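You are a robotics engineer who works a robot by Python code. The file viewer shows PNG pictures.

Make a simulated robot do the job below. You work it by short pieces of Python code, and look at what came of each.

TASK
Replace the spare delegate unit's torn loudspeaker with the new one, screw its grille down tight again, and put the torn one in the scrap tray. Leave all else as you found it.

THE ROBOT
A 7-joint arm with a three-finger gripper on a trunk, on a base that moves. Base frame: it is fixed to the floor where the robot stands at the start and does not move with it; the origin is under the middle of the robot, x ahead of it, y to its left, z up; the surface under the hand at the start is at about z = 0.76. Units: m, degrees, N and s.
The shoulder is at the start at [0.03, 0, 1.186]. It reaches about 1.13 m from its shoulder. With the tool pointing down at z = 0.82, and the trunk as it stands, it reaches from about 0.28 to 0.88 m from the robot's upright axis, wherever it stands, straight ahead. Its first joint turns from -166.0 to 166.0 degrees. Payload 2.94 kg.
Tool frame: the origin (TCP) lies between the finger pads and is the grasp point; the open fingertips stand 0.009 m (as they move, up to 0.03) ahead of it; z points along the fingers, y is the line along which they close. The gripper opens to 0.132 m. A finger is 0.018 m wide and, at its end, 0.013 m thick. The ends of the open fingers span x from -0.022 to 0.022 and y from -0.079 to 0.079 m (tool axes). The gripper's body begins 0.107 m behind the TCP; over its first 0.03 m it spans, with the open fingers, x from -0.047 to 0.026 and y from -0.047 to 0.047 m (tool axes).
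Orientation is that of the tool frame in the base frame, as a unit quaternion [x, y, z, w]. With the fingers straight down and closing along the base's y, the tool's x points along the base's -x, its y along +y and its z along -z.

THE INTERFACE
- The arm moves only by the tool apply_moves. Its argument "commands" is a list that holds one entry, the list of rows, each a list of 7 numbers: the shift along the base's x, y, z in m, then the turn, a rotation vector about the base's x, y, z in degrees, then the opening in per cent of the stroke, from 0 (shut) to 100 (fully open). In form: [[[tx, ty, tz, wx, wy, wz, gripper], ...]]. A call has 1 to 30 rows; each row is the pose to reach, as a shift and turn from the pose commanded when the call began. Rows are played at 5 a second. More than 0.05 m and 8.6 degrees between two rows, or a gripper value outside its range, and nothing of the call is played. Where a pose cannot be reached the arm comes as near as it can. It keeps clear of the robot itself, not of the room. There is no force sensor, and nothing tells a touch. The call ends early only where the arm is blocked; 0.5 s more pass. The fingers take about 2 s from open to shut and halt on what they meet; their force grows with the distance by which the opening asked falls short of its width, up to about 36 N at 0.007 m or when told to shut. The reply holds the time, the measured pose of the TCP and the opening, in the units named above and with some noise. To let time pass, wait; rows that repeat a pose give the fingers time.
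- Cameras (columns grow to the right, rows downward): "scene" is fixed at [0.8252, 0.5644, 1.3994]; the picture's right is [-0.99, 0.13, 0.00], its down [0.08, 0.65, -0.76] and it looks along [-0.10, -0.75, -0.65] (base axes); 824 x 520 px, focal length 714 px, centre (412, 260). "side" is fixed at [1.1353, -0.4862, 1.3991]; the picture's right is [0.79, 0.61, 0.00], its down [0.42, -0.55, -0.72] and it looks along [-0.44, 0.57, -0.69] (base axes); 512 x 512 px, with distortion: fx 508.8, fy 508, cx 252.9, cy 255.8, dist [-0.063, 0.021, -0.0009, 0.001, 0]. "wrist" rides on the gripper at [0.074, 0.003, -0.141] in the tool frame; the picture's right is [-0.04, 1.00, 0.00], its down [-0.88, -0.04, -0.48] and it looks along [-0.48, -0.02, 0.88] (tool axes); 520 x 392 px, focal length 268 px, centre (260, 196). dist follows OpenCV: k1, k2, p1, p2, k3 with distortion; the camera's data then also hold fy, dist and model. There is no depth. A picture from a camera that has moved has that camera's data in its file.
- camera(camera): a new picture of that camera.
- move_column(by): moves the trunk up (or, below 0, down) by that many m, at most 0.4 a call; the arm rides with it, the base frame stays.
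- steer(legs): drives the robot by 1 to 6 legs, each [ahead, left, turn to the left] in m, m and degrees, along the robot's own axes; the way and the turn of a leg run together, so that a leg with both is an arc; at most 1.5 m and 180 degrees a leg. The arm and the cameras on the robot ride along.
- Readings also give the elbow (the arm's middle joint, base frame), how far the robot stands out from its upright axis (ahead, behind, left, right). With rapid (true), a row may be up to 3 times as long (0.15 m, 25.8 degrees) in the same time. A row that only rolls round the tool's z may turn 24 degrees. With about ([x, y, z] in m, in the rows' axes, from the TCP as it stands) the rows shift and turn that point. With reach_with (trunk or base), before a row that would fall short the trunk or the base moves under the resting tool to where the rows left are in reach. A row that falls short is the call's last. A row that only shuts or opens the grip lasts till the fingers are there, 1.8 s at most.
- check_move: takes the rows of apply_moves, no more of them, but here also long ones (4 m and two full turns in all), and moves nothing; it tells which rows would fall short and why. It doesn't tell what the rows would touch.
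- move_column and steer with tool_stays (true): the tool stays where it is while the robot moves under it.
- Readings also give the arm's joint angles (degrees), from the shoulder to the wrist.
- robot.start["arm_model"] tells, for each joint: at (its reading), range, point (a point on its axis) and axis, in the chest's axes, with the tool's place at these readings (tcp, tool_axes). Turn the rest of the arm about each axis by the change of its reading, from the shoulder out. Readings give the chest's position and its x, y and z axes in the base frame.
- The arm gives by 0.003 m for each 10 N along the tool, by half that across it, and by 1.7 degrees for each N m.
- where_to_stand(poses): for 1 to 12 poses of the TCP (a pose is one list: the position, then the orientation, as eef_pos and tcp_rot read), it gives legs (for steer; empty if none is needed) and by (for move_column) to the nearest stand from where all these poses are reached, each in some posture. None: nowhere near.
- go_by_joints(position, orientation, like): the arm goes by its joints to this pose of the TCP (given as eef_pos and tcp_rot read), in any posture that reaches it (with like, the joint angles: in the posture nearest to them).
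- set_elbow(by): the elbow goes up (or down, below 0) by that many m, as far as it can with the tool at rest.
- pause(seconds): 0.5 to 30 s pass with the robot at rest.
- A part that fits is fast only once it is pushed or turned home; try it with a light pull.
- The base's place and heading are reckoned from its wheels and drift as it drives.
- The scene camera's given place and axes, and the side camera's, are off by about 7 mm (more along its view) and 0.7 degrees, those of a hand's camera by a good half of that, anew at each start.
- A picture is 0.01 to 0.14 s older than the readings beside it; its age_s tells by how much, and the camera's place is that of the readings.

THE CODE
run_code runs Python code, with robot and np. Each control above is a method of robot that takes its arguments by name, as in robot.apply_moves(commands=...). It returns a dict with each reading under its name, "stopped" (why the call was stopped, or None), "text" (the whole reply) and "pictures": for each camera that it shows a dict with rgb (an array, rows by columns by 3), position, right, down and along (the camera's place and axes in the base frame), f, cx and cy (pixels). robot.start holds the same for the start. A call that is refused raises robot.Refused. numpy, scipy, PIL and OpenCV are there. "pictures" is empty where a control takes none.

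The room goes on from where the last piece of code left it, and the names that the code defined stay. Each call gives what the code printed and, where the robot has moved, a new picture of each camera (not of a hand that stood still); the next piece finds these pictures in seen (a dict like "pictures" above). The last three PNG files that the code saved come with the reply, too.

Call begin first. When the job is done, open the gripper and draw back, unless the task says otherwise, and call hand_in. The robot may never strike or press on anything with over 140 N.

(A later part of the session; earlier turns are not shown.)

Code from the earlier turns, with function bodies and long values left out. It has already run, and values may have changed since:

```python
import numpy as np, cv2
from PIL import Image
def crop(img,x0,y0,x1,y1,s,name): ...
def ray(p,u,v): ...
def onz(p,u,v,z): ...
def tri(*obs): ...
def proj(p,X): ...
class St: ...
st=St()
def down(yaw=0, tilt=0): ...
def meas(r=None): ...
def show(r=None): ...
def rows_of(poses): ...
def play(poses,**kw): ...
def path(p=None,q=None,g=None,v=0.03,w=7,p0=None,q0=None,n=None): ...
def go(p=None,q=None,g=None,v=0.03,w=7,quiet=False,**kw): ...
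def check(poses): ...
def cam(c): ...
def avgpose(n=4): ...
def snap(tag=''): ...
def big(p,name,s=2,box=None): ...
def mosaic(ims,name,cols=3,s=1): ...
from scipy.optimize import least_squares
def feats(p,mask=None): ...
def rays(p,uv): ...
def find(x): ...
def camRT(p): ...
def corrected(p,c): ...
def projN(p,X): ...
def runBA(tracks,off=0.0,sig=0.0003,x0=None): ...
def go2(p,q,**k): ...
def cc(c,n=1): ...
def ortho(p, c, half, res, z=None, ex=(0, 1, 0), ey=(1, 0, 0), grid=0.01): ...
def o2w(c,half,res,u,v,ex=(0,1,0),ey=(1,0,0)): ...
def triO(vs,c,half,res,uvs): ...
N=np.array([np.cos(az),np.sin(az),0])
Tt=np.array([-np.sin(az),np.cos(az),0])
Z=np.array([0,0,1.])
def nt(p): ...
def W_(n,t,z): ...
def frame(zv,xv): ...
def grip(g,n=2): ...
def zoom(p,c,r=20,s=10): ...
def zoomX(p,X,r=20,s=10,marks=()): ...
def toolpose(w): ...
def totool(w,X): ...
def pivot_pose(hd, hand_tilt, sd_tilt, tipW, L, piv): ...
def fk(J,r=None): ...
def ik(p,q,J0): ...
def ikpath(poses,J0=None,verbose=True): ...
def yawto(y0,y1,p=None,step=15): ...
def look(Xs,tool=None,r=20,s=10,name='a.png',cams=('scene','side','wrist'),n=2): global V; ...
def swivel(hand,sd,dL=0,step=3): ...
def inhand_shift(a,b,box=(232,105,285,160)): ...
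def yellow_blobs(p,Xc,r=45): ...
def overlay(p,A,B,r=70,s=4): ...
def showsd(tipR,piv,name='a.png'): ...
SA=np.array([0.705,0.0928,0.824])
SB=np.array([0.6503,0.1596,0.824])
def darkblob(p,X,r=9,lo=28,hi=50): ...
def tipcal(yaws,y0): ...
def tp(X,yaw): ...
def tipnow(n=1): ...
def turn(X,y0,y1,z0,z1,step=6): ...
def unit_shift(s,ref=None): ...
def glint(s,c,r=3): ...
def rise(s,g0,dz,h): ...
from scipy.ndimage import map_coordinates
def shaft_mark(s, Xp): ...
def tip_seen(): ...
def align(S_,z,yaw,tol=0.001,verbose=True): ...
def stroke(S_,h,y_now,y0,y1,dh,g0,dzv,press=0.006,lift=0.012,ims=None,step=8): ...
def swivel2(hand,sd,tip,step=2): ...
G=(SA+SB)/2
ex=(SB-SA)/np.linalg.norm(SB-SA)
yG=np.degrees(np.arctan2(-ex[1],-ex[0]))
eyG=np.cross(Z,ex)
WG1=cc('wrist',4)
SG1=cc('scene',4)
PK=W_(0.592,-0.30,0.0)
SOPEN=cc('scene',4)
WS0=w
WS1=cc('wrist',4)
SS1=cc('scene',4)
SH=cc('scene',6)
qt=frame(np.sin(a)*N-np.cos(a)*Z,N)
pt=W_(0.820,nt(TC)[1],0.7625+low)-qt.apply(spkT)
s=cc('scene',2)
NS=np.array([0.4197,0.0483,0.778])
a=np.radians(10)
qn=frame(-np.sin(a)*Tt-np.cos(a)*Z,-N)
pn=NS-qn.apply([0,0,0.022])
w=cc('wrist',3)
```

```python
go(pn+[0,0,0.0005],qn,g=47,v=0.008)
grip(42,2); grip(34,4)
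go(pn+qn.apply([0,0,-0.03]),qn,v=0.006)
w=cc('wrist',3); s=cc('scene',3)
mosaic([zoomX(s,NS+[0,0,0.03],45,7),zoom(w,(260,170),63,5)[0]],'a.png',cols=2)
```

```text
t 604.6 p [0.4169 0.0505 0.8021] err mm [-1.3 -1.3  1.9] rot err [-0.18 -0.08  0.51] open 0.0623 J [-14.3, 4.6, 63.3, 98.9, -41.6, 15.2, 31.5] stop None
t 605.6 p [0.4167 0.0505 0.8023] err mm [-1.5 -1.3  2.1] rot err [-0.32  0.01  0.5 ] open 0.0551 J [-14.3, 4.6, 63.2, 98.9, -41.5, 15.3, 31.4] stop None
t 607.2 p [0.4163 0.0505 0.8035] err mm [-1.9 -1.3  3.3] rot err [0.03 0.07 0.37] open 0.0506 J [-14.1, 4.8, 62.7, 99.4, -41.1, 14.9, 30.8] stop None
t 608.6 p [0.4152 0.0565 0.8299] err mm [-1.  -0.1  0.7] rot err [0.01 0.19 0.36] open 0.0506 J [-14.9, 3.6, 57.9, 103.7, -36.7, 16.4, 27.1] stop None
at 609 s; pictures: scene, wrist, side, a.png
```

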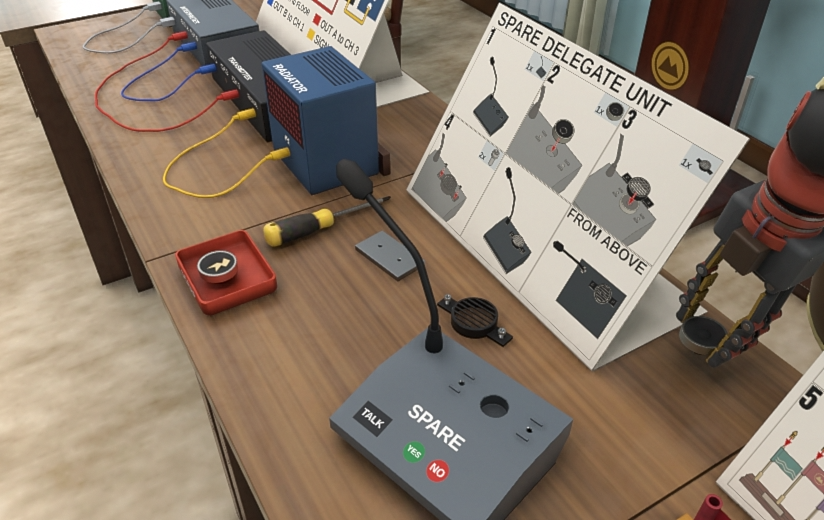

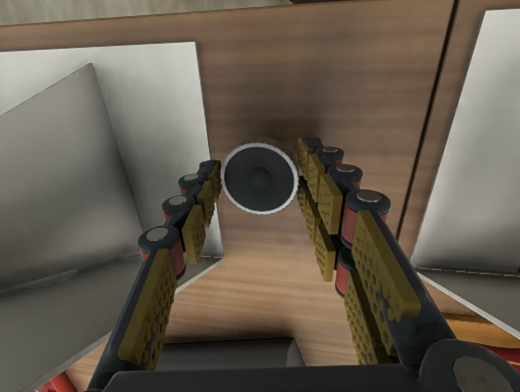

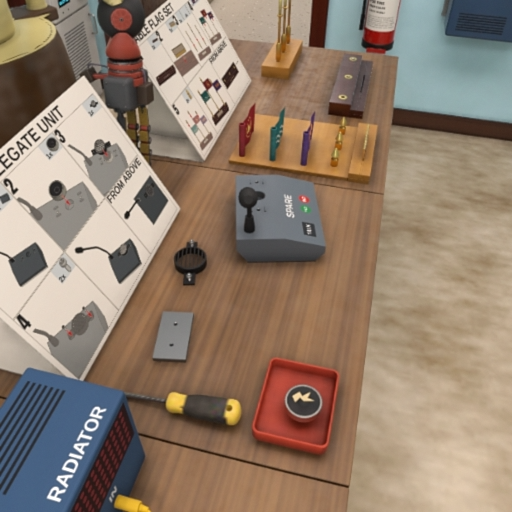

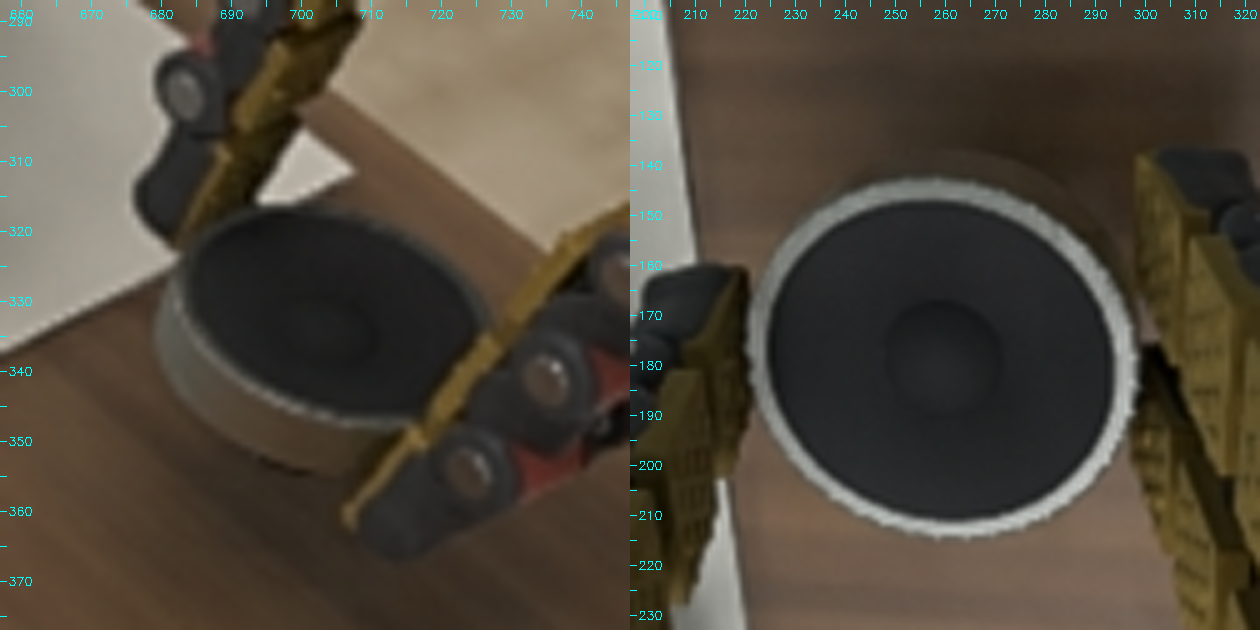

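```python
q0=down(22.9)
go(W_(0.41,-0.080,0.835),q0,v=0.008,w=3,quiet=True)
go(W_(0.555,-0.080,0.835),q0,v=0.015,quiet=True)
pn2=pn+W_(0.555-0.4054,-0.095+0.1188,0)
go(pn2+[0,0,0.02],qn,v=0.008,w=3,quiet=True)
go(pn2+[0,0,0.0005],qn,v=0.004)
grip(41,3); grip(50,3)
go(pn2+qn.apply([0,0,-0.05]),qn,v=0.01)
NS2=NS+pn2-pn
go([NS2[0],NS2[1],0.84],q0,v=0.01,w=3)
w=cc('wrist',3); s=cc('scene',3); mosaic([ortho(v,[NS2[0],NS2[1],0.7835],0.05,0.00016,ex=Tt,ey=N) for v in (w,s)],'a.png',cols=2)
```

```text
t 614.9 p [0.5467 0.1327 0.8026] err mm [-0.1  0.7  2.4] rot err [0.03 0.06 0.26] open 0.0506 J [-19.2, 29.4, 37.0, 91.8, -26.0, 23.0, 20.3] stop None
t 616.3 p [0.5475 0.1321 0.8017] err mm [0.7 0.1 1.5] rot err [-0.08  0.04  0.26] open 0.0539 J [-19.3, 29.5, 37.1, 91.7, -26.2, 22.9, 20.5] stop None
t 617.5 p [0.5473 0.132  0.8021] err mm [0.5 0.  1.9] rot err [-0.1   0.15  0.25] open 0.066 J [-19.3, 29.5, 37.1, 91.7, -26.1, 23.1, 20.4] stop None
t 618.9 p [0.542  0.1402 0.8512] err mm [-1.4  0.2  2.3] rot err [-0.08  0.04  0.26] open 0.066 J [-20.3, 24.6, 35.0, 95.1, -22.8, 26.5, 17.7] stop None
t 620.2 p [0.5489 0.1298 0.8402] err mm [0.7 1.4 0.2] rot err [-0.07 -0.25  0.17] open 0.066 J [-14.0, 27.1, 32.4, 95.7, -0.3, 24.4, -8.8] stop None
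at 620 s; pictures: scene, wrist, side, a.png
```

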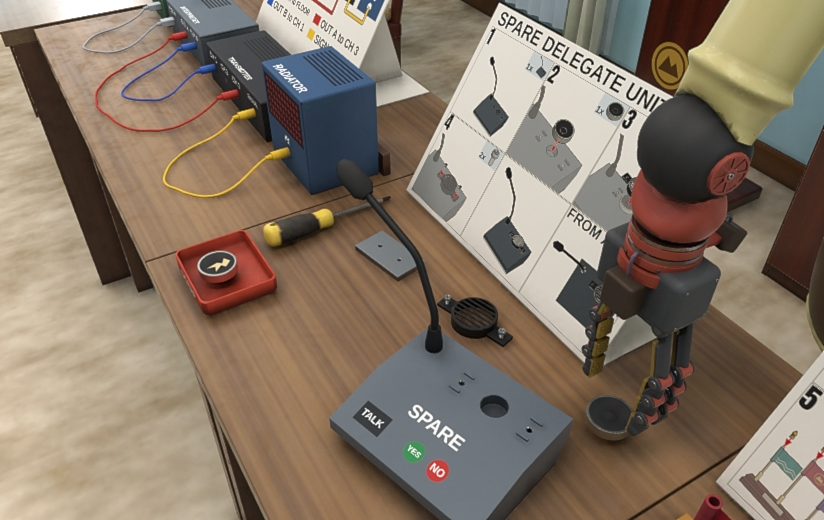

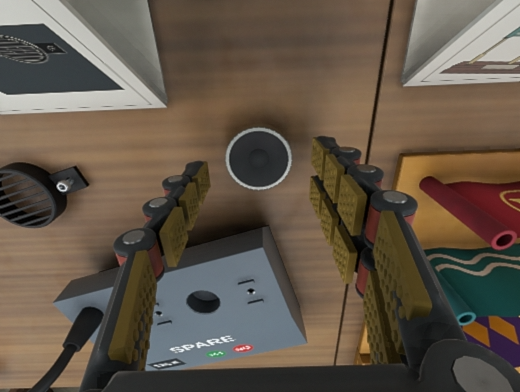

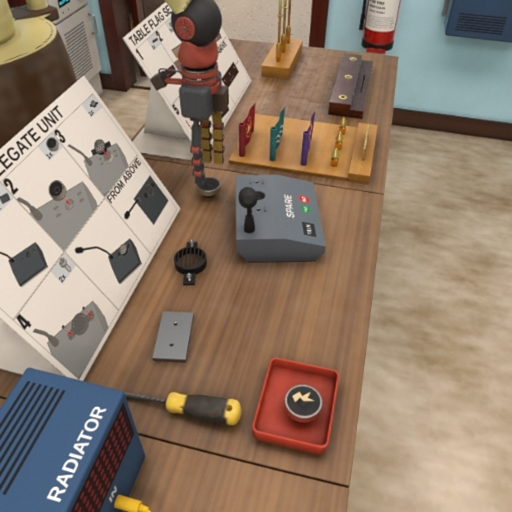

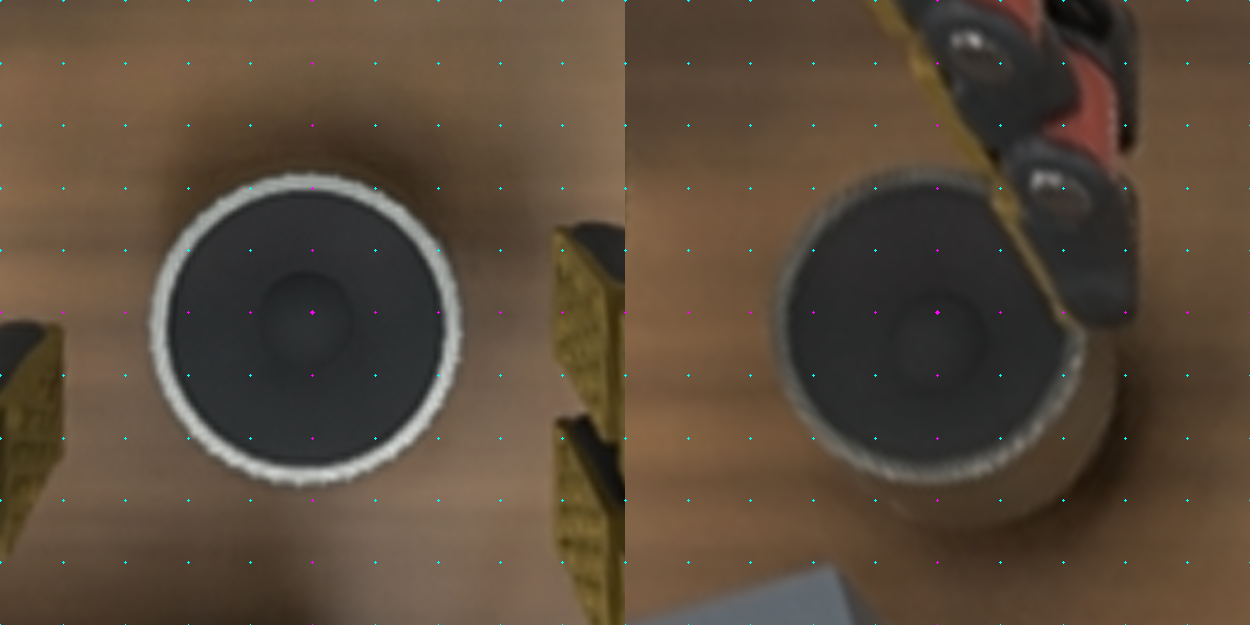

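```python
NS2=NS2+0.0023*N-0.0012*Tt
go([NS2[0],NS2[1],0.804],q0,v=0.008)
grip(41,2); grip(33,4)
WN1=cc('wrist',4); print(toolpose(WN1)[0])
go([NS2[0],NS2[1],0.885],q0,v=0.012)
go([G[0]-0.03,G[1],0.885],down(-10),v=0.015,quiet=True)
go([G[0],G[1],0.885],down(yG),v=0.015)
go([G[0],G[1],0.865],down(yG),v=0.005)
w=cc('wrist',4); s=cc('scene',4)
mosaic([zoom(v,(260,150),90,4)[0] for v in (WS1,w)],'a.png',cols=2)
mosaic([zoom(v,(496,402),60,6)[0] for v in (SS1,s)],'b.png',cols=2)
```

```text
t 621.6 p [0.5495 0.1295 0.8057] err mm [-1.3  1.3  1.7] rot err [-0.18 -0.27  0.28] open 0.066 J [-14.0, 30.8, 33.6, 93.4, -0.5, 21.7, -8.7] stop None
t 622.5 p [0.5492 0.1294 0.806 ] err mm [-1.6  1.2  2. ] rot err [-0.18 -0.27  0.28] open 0.0541 J [-14.0, 30.8, 33.6, 93.4, -0.6, 21.8, -8.6] stop None
t 624.1 p [0.5495 0.1292 0.8054] err mm [-1.3  1.   1.4] rot err [ 0.16 -0.2   0.28] open 0.0491 J [-13.8, 30.9, 33.6, 93.3, 0.5, 21.7, -9.8] stop None
[0.5505 0.1281 0.8041]
t 626.0 p [0.5504 0.1289 0.888 ] err mm [-0.4  0.7  3. ] rot err [ 0.16 -0.2   0.17] open 0.0491 J [-13.7, 22.7, 30.7, 97.3, 0.4, 28.9, -9.7] stop None
t 629.6 p [0.6762 0.1273 0.8866] err mm [-1.4  1.1  1.6] rot err [-0.4  -0.32  0.02] open 0.0491 J [-11.2, 36.7, 24.0, 78.4, -0.4, 40.4, 62.2] stop None
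t 630.8 p [0.6757 0.1256 0.8667] err mm [-2.  -0.6  1.7] rot err [-0.35 -0.21  0.12] open 0.0491 J [-11.1, 38.2, 24.6, 77.8, -0.5, 38.8, 62.1] stop None
at 631 s; pictures: scene, wrist, side, a.png, b.png
```

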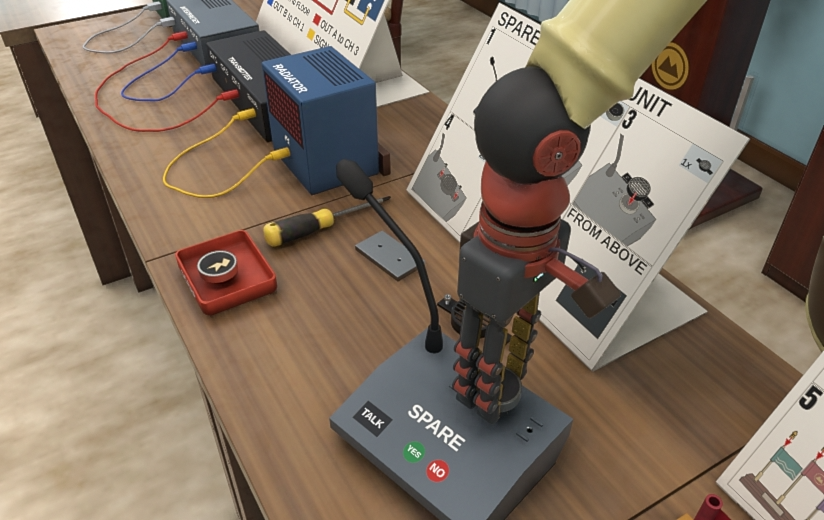

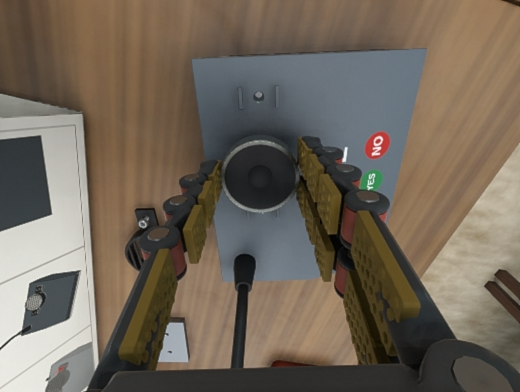

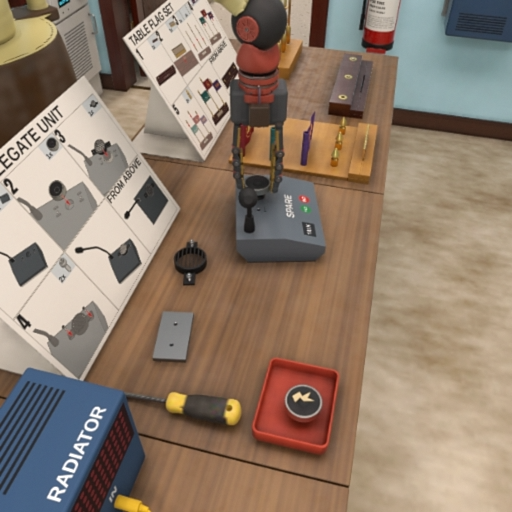

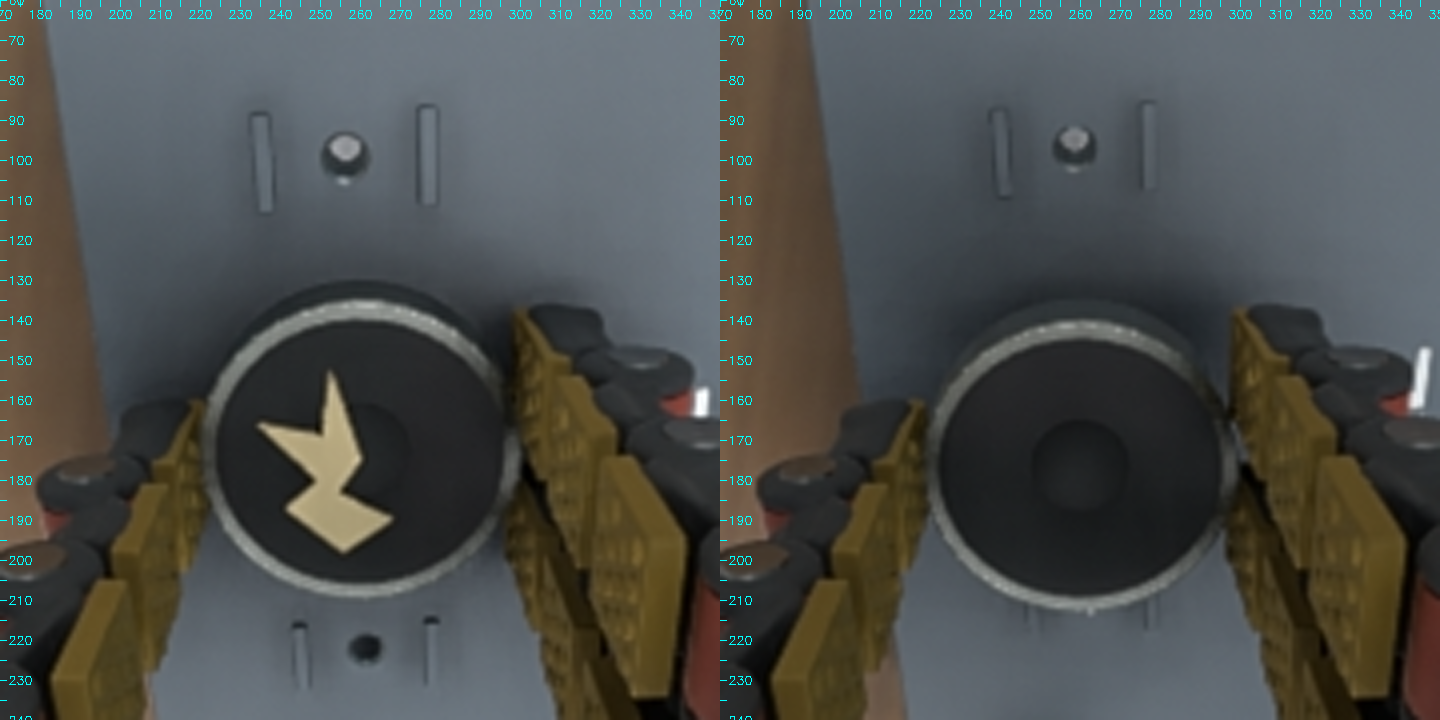

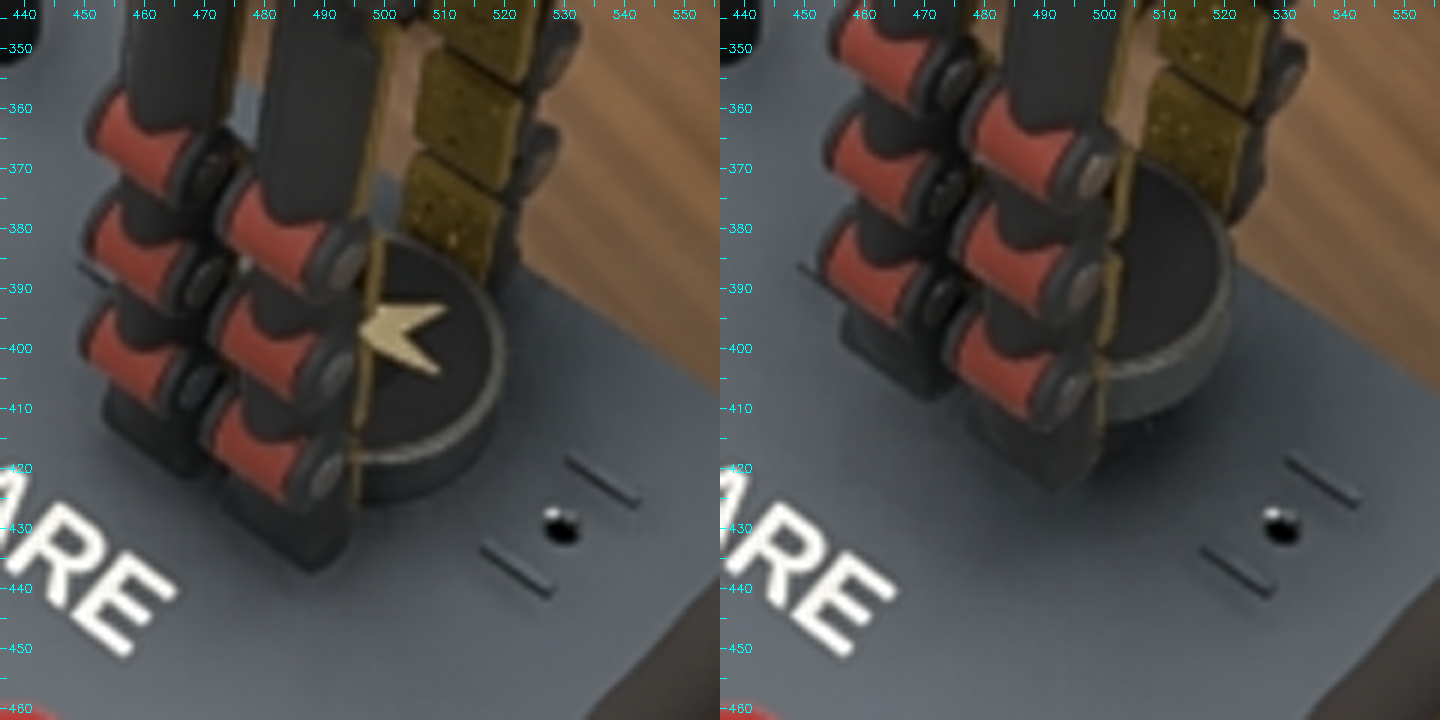

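```python
RES=0.0002
def gray(im): return cv2.cvtColor(im,cv2.COLOR_RGB2GRAY).astype(np.float32)
def match_world(pa,pb,c,half,search=0.005,hp=12,mask=None):
    # world shift (in ex, eyG) of the patch at c as seen in pb against pa
    A=gray(ortho(pa,c,half,RES,ex=ex,ey=eyG,grid=0)); B=gray(ortho(pb,c,half+search,RES,ex=ex,ey=eyG,grid=0))
    A=A-cv2.GaussianBlur(A,(0,0),hp); B=B-cv2.GaussianBlur(B,(0,0),hp)
    m=cv2.matchTemplate(B,A,cv2.TM_CCOEFF_NORMED); j,i=np.unravel_index(m.argmax(),m.shape); k=(m.shape[0]-1)/2
    return ((i-k)*ex+(j-k)*eyG)*RES,float(m.max())
def fit_rim(p,c,r0=0.0237):
    g=gray(p['rgb']); c=np.array(c,float)
    for it in range(3):
        th=np.radians(np.concatenate([np.arange(-70,71,5),np.arange(110,251,5)])); rr=np.arange(r0-0.004,r0+0.004,0.0001)
        dirs=np.cos(th)[:,None]*ex+np.sin(th)[:,None]*eyG
        uv=projN(p,c+rr[None,:,None]*dirs[:,None,:])-0.5
        Gv=map_coordinates(g,[uv[...,1],uv[...,0]],order=1); dG=cv2.GaussianBlur(np.gradient(Gv,axis=1),(0,0),2,sigmaY=0.01)
        r=rr[dG.argmax(1)]; Pn=r[:,None]*np.stack([np.cos(th),np.sin(th)],1)
        s_=least_squares(lambda x:np.linalg.norm(Pn-x[:2],axis=1)-x[2],[0,0,r0],loss='soft_l1',f_scale=0.0002).x
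        c=c+s_[0]*ex+s_[1]*eyG
    return c,s_[2]
def fit_rim3(p,c,rtrue):
    c=np.array(c,float)
    for it in range(3):
        c,r=fit_rim(p,c); c=p['position']+(c-p['position'])*rtrue/r
    return c
HB=np.array([SB[0],SB[1],0.8155])
cref,rref=fit_rim(WS1,[G[0],G[1],0.827]); print(cref,rref)
def spk_off(w):
    p,q=toolpose(w); c=fit_rim3(w,p+q.apply([-0.002,0,0.020]),rref)
    du,sc=match_world(WS1,w,HB,0.016)
    return c-du-cref,du,sc
print(spk_off(w))
for it in range(4):
    o,du,sc=spk_off(cc('wrist',3)); print((o*1000).round(2),(du*1000).round(1),round(sc,2))
    if np.linalg.norm(o[:2])<0.0005 and o[2]<0.0175: break
    go(st.p-np.array([o[0]*0.85,o[1]*0.85,o[2]-0.0155]),v=0.003,quiet=True)
```

```text
[0.6785 0.1252 0.827 ] 0.022628949507779217
(array([-0.0001, -0.0021,  0.0196]), array([ 0.0009,  0.0002, -0.    ]), 0.924506664276123)
[-0.09 -2.18 19.5 ] [ 0.9  0.2 -0. ] 0.92
[-0.34 -0.54 14.35] [-0.5  0.6  0. ] 0.93
[ 0.    0.1  14.82] [-0.4  0.5  0. ] 0.94
at 632 s; pictures: scene, wrist, side
```

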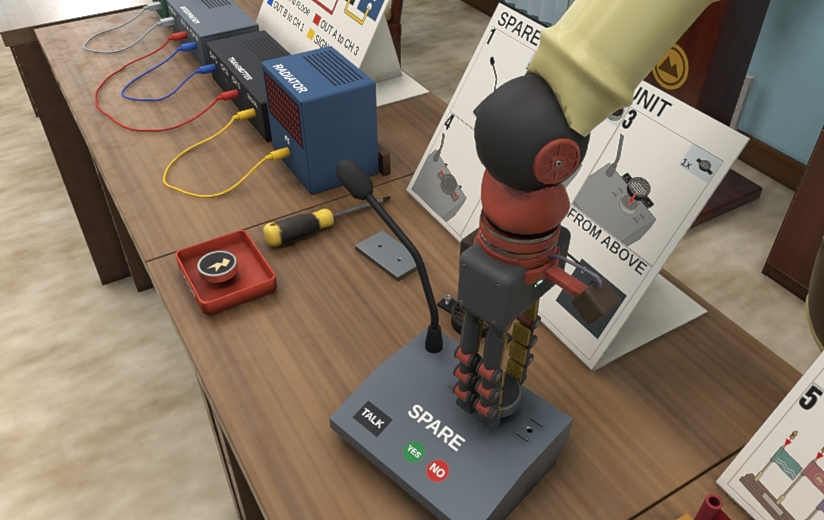

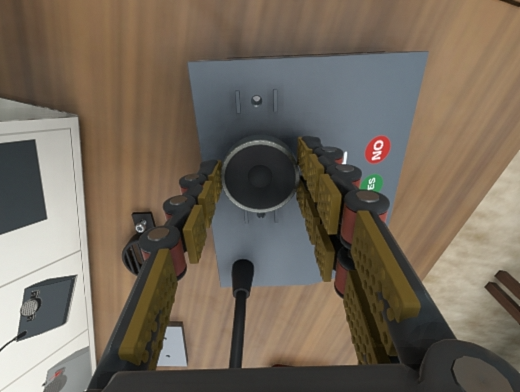

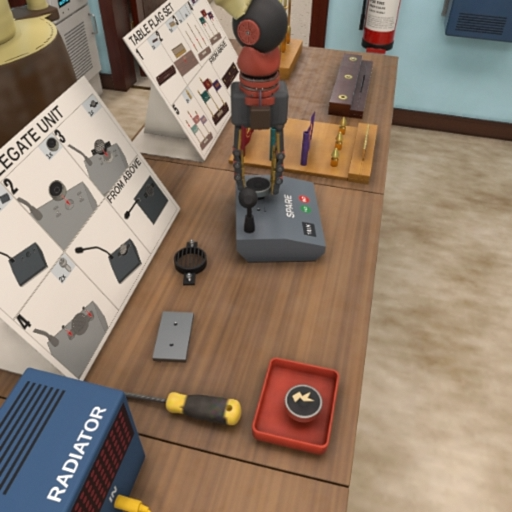

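```python
for k in range(5):
    zc=st.p[2]
    go(st.p+[0,0,-0.0035],v=0.0012,quiet=True)
    w=cc('wrist',3); o,du,sc=spk_off(w); p,q=toolpose(w)
    print(round(st.p[2],4),(o*1000).round(2),'tcp err',((p-st.p)*1000).round(1),unit_shift(cc('scene'))[0])
    if (p-st.p)[2]>0.0042: print('held up'); break
s=cc('scene',4)
mosaic([zoom(v,(496,402),60,6)[0] for v in (SS1,s)],'b.png',cols=2)
```

```text
0.8586 [ 1.25 -0.5  11.62] tcp err [ 0.8 -2.1  0.6] (-0.07, -0.04, 0.996)
0.8551 [ 0.41  0.05 12.07] tcp err [-1.2 -0.4  4.4] (-0.07, -0.04, 0.996)
held up
at 634 s; pictures: scene, wrist, side, b.png
```

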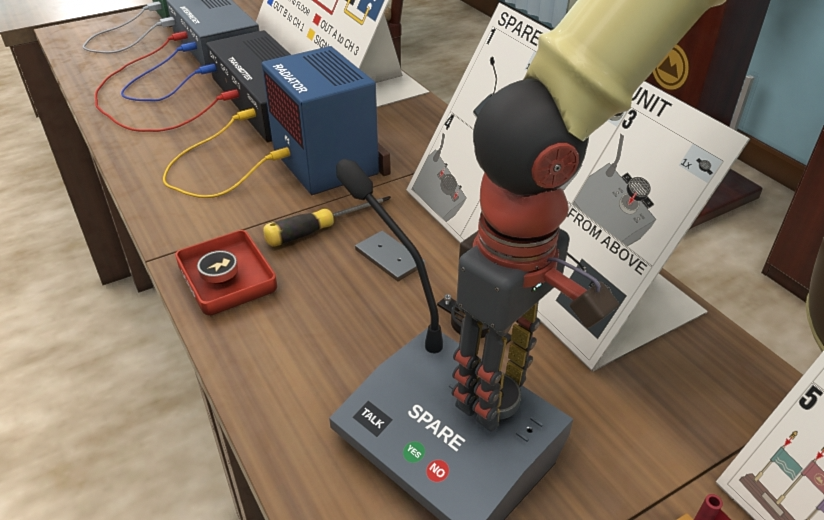

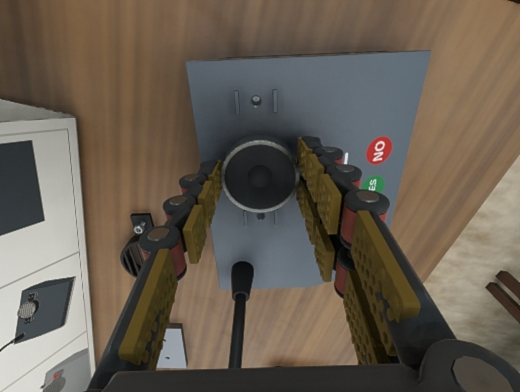

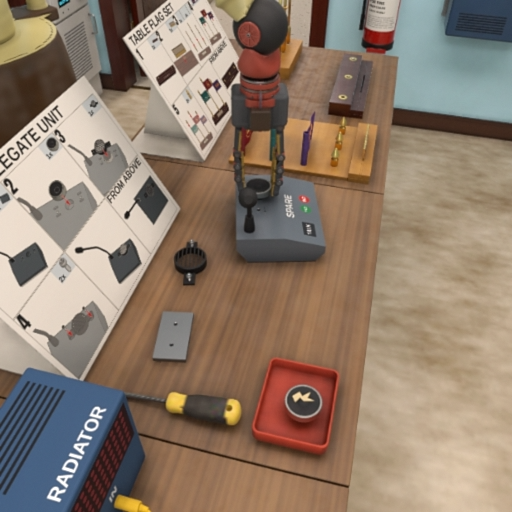

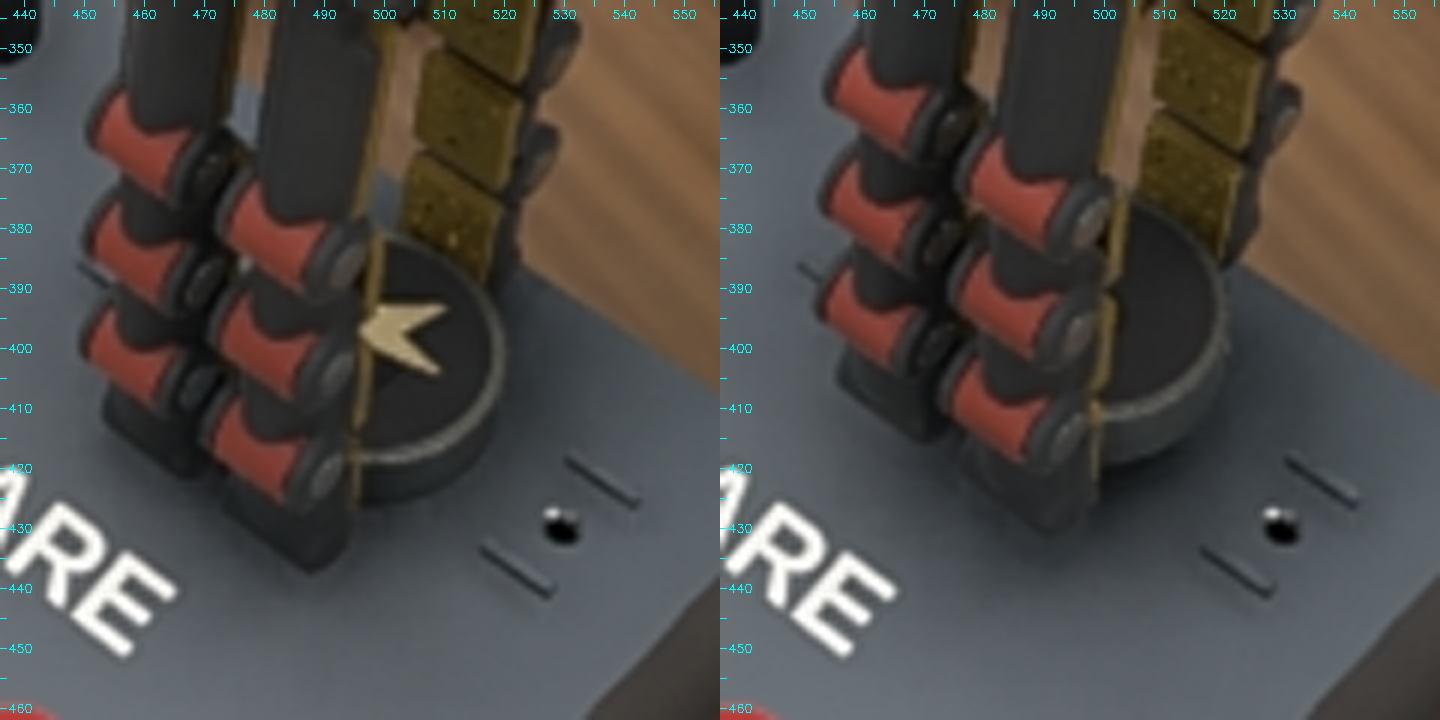

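```python
def grid_ims(w,c):
    return [ortho(w,[SA[0],SA[1],0.8155],0.016,0.0001,ex=-eyG,ey=-ex,grid=0.002),ortho(w,HB,0.016,0.0001,ex=-eyG,ey=-ex,grid=0.002)]
mosaic(grid_ims(WS1,0)+grid_ims(w,0)+grid_ims(SH,0)+[ortho(SH,[G[0],G[1],0.8155],0.016,0.0001,ex=-eyG,ey=-ex,grid=0.002)],'a.png',cols=4)
p,q=toolpose(w); c=fit_rim3(w,p+q.apply([-0.002,0,0.020]),rref)
for nm,v in (('ref',cref),('now',c)): print(nm,'right',round((v-G)@-eyG*1000,2),'down',round((v-G)@-ex*1000,2),v[2])
```

```text
ref right 0.02 down 1.29 0.827
now right 0.37 down 0.51 0.8390748080404349
at 634 s; pictures: a.png
```

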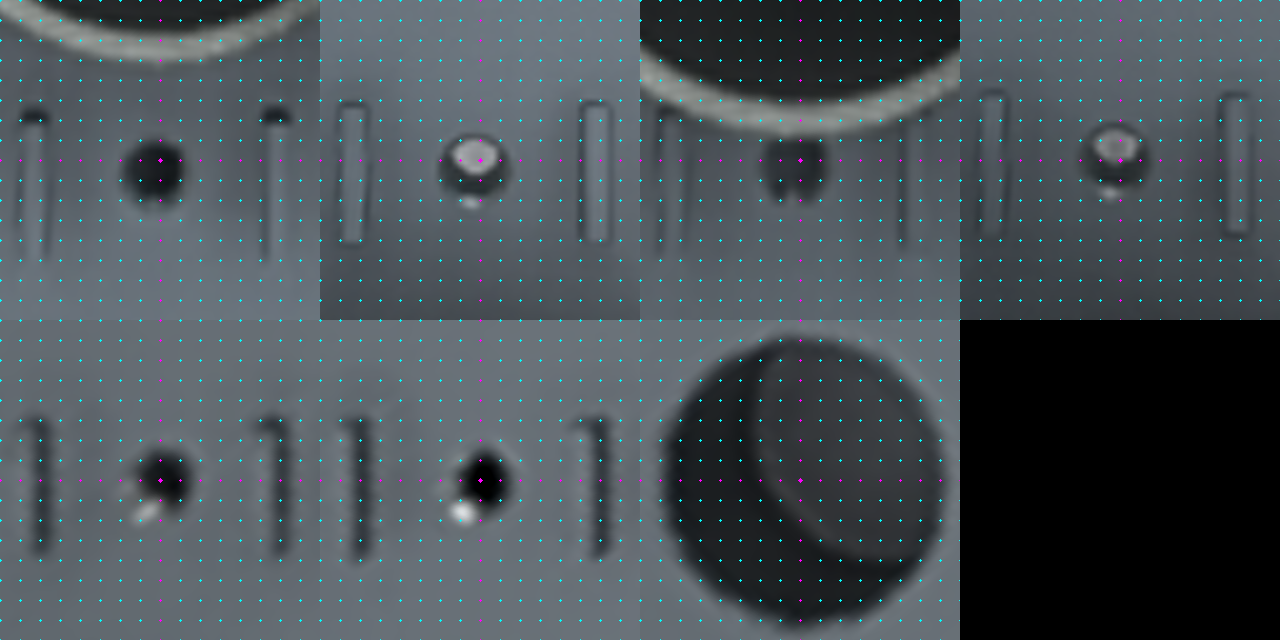

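```python
base=st.p.copy()
def spk_state():
    w=cc('wrist',2); o,du,sc=spk_off(w); p,q=toolpose(w)
    print(round(st.p[2],4),'right %.2f down %.2f z %.2f'%(o@-eyG*1000,o@-ex*1000,o[2]*1000),'tcp err',((p-st.p)*1000).round(1),unit_shift(cc('scene'))[0]); return o
for d_ in ((0.0007,0),(0.0014,0.0003),(0.002,0.0006),(0.0015,-0.0008),(0.0015,0.0016)):
    go(base+d_[0]*eyG+d_[1]*ex+[0,0,0.0005],quiet=True); o=spk_state()
    if o[2]<0.0105: print('in'); break
```

```text
0.8556 right 0.31 down 0.17 z 12.13 tcp err [-0.7 -0.   3.8] (-0.07, -0.03, 0.996)
0.8556 right -0.35 down 0.35 z 9.07 tcp err [-1.  -0.6  0.9] (-0.07, -0.03, 0.996)
in
at 635 s; pictures: scene, wrist, side
```

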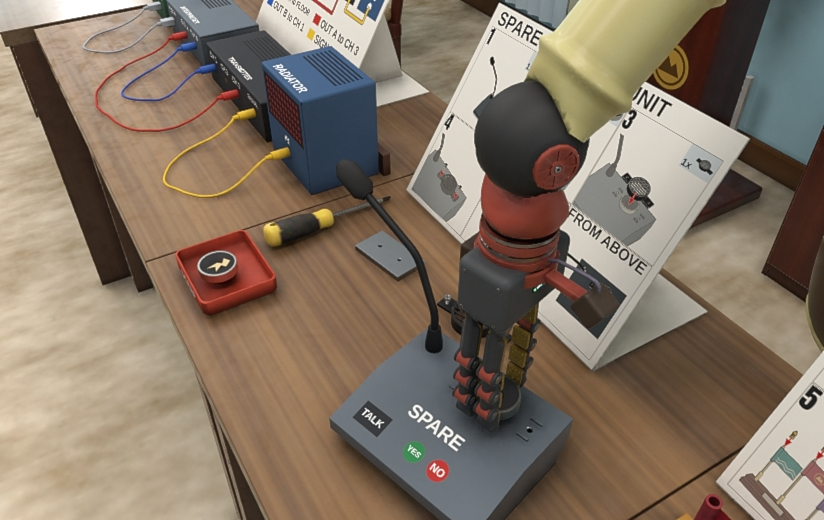

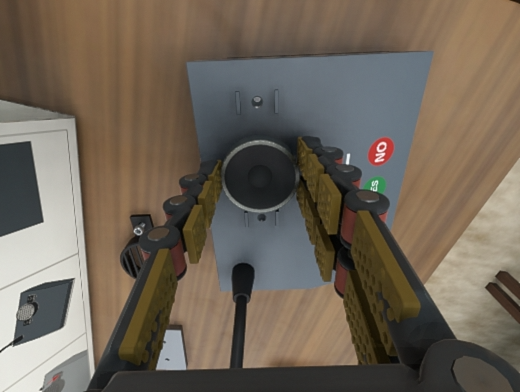

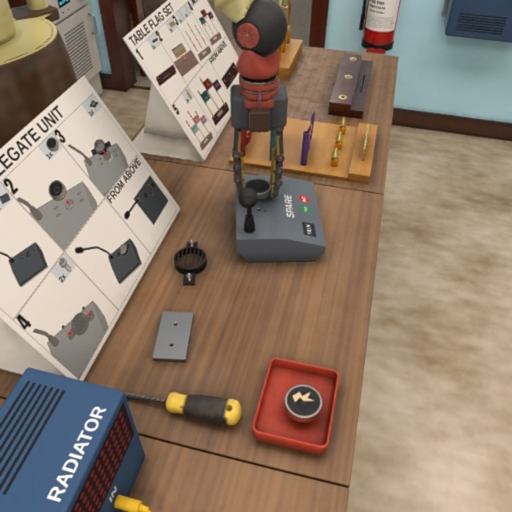

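```python
for k in range(4):
    go(st.p+[0,0,-0.0033],v=0.0012,quiet=True); o=spk_state()
    if (meas()[0]-st.p)[2]>0.0045: break
grip(41,3); grip(52,3)
go([G[0],G[1],0.88],v=0.008)
w=cc('wrist',4)
c=fit_rim3(w,[G[0],G[1],0.827],rref); c0=fit_rim3(WS0,[G[0],G[1],0.827],rref); print(c,c0,match_world(WS0,w,HB,0.016))
go(W_(0.585,-0.16,0.90),v=0.02,quiet=True)
go(W_(0.585,-0.30,0.90),v=0.02,quiet=True)
s=cc('scene',4)
mosaic([zoom(v,(496,402),45,8)[0] for v in (SOPEN,s)],'b.png',cols=2)
```

```text
0.8523 right -0.23 down 0.69 z 5.21 tcp err [-1.4 -0.6  0.4] (-0.07, -0.03, 0.996)
0.849 right -0.38 down 0.48 z 2.69 tcp err [ 0.3 -1.   1. ] (-0.07, -0.04, 0.996)
0.8457 right -0.65 down 0.05 z -0.25 tcp err [-0.7 -0.8  1.5] (-0.07, -0.03, 0.996)
0.8424 right 0.11 down 0.26 z 0.15 tcp err [-0.3  0.7  5.4] (-0.07, -0.04, 0.995)
t 640.1 p [0.6767 0.1293 0.8452] err mm [-0.   1.4  2.8] rot err [0.   0.   0.02] open 0.0541 J [-11.2, 40.4, 25.1, 76.5, 0.1, 37.7, 61.8] stop None
t 641.3 p [0.6776 0.1296 0.8449] err mm [0.9 1.7 2.5] rot err [0.   0.   0.02] open 0.068 J [-11.2, 40.4, 25.1, 76.5, 0.0, 37.6, 61.8] stop None
t 642.7 p [0.6775 0.1278 0.8806] err mm [-0.1  1.6  0.6] rot err [0.   0.   0.02] open 0.068 J [-11.1, 37.3, 24.2, 77.8, 0.0, 40.4, 61.7] stop None
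[0.6786 0.125  0.8255] [0.6784 0.125  0.8259] (array([-0.0009, -0.0002,  0.    ]), 0.9538052082061768)
at 646 s; pictures: scene, wrist, side, b.png
```

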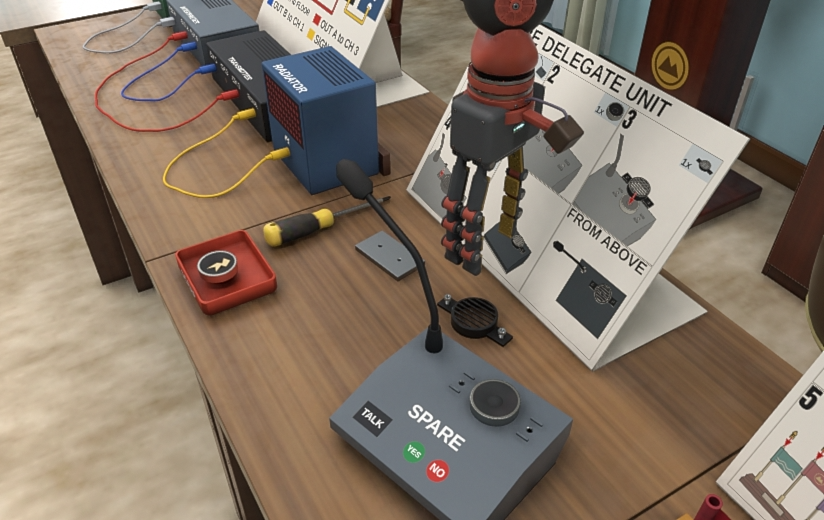

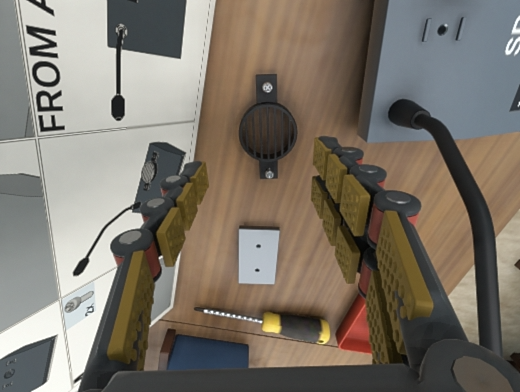

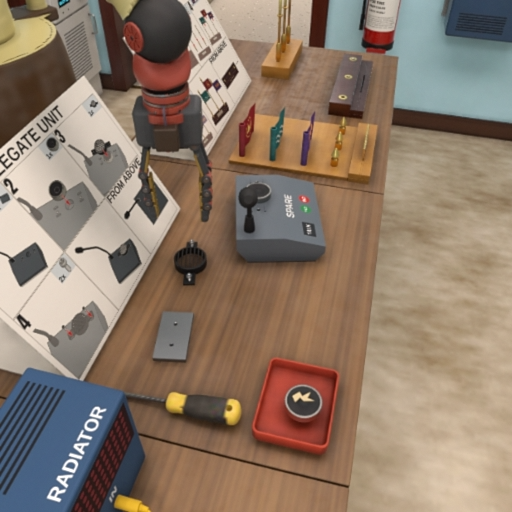

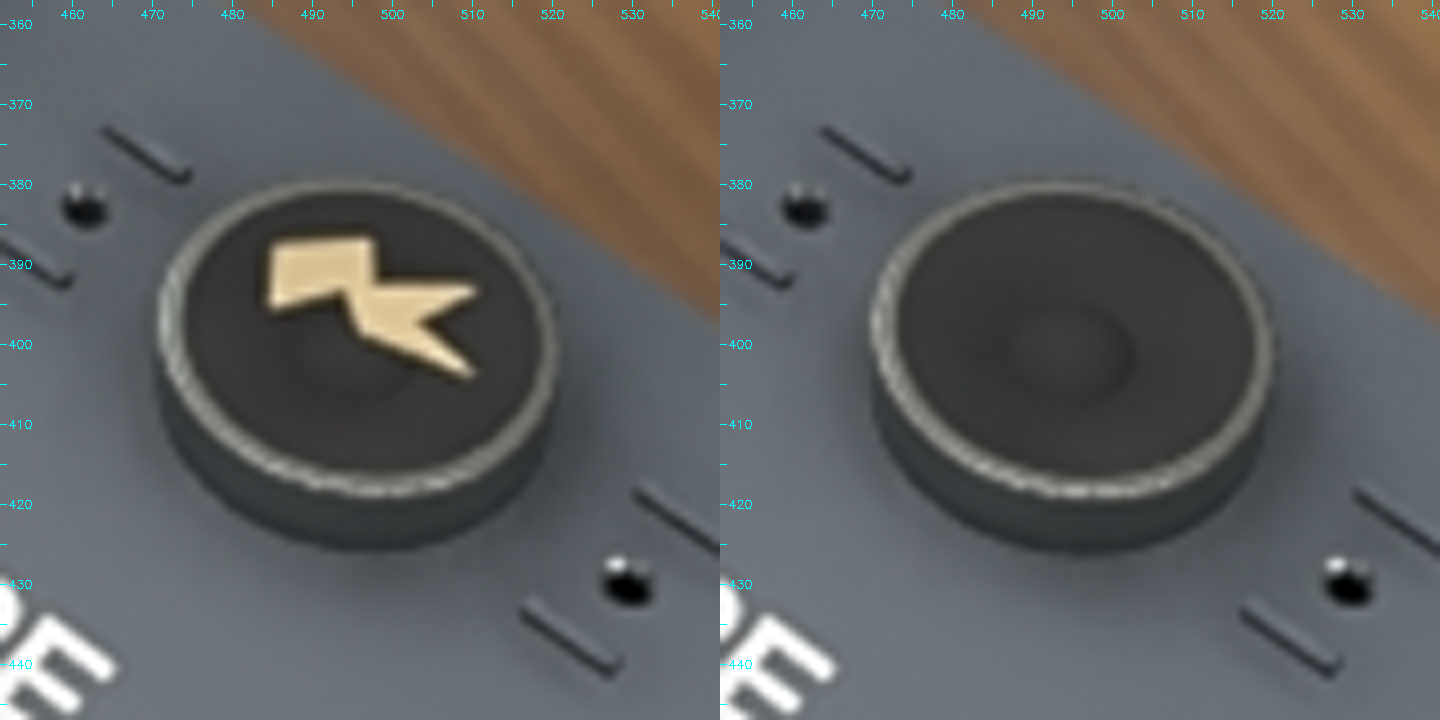

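```python
go(PK+[0,0,0.83],down(yG),g=54,v=0.015)
w=cc('wrist',4); s=cc('scene',4)
mosaic([ortho(v,PK+[0,0,0.764],0.06,0.00016,ex=-eyG,ey=-ex) for v in (w,s)],'a.png',cols=2)
```

```text
t 647.6 p [ 0.6625 -0.0466  0.8304] err mm [ 0.4 -0.6  0.4] rot err [-0.05  0.15  0.12] open 0.0711 J [4.4, 38.3, 27.8, 79.3, 0.0, 34.4, 46.3] stop None
at 648 s; pictures: scene, wrist, side, a.png
```

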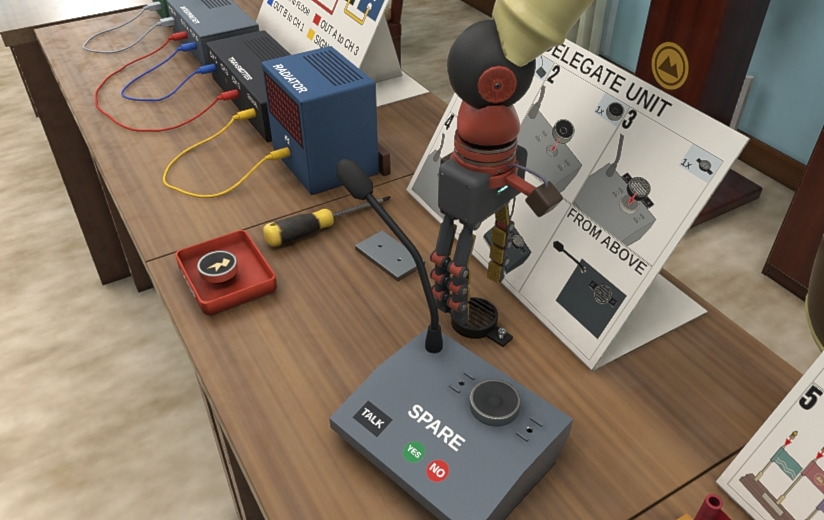

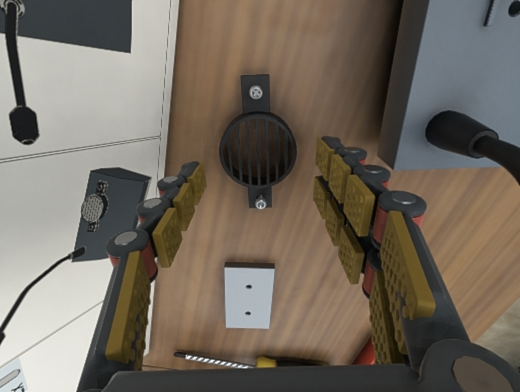

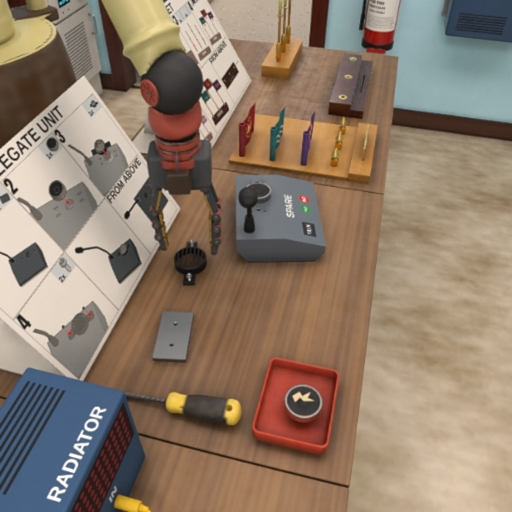

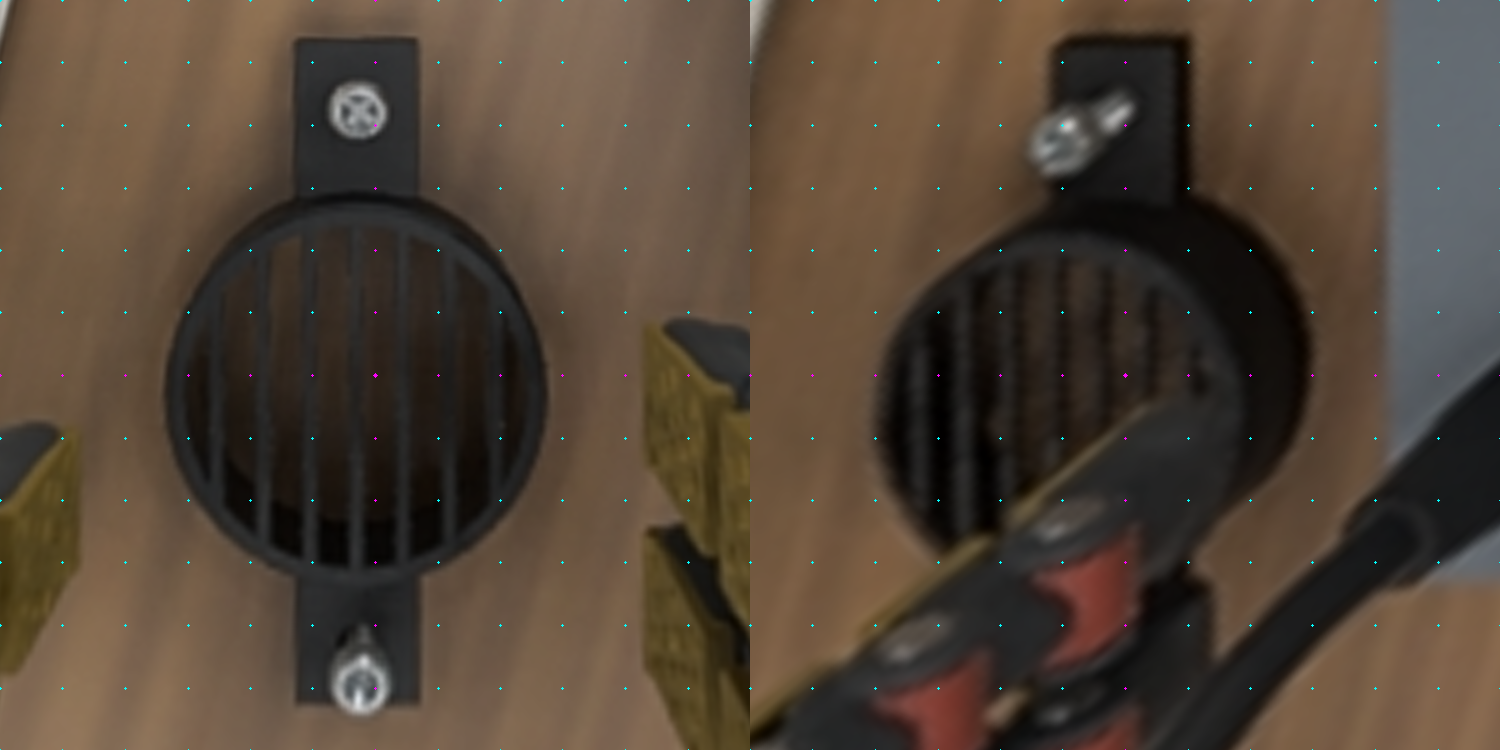

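```python
PK2=PK+0.0027*eyG+0.0006*ex
go(PK2+[0,0,0.7935],down(yG),g=52,v=0.006)
grip(46,2); grip(40,4)
WG5=cc('wrist',4); print(toolpose(WG5)[0])
go(PK2+[0,0,0.81],v=0.002)
go(W_(0.588,-0.30,0.895),v=0.01,quiet=True)
go(W_(0.585,-0.16,0.895),v=0.012,quiet=True)
go([G[0],G[1],0.895],v=0.012,quiet=True)
go([G[0],G[1],0.868],v=0.005)
w=cc('wrist',4); s=cc('scene',4)
mosaic([zoom(v,(260,160),90,4)[0] for v in (WG1,w)],'a.png',cols=2)
mosaic([zoom(v,(496,402),60,6)[0] for v in (SG1,s)],'b.png',cols=2)
```

```text
t 649.4 p [ 0.6602 -0.0482  0.7945] err mm [ 0.6 -1.   1. ] rot err [-0.26 -0.01  0.12] open 0.0678 J [4.4, 41.4, 28.9, 77.8, -0.3, 31.6, 46.4] stop None
t 650.3 p [ 0.6598 -0.0482  0.794 ] err mm [ 0.2 -1.   0.5] rot err [-0.21  0.1   0.12] open 0.06 J [4.4, 41.4, 28.9, 77.8, -0.3, 31.6, 46.5] stop None
t 651.9 p [ 0.6598 -0.0481  0.7946] err mm [ 0.2 -0.9  1.1] rot err [-0.21  0.1   0.12] open 0.0576 J [4.4, 41.4, 28.8, 77.8, -0.5, 31.8, 46.7] stop None
[ 0.6597 -0.0491  0.7952]
t 654.1 p [ 0.6576 -0.0488  0.8112] err mm [-2.  -1.6  1.2] rot err [-0.21  0.1   0.12] open 0.0576 J [4.3, 39.8, 28.6, 78.8, -0.5, 32.7, 46.7] stop None
t 664.5 p [0.6778 0.1268 0.8692] err mm [0.1 0.6 1.2] rot err [-0.2  -0.16  0.12] open 0.0576 J [-11.0, 38.0, 25.9, 76.5, -0.2, 39.1, 61.8] stop None
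at 665 s; pictures: scene, wrist, side, a.png, b.png
```

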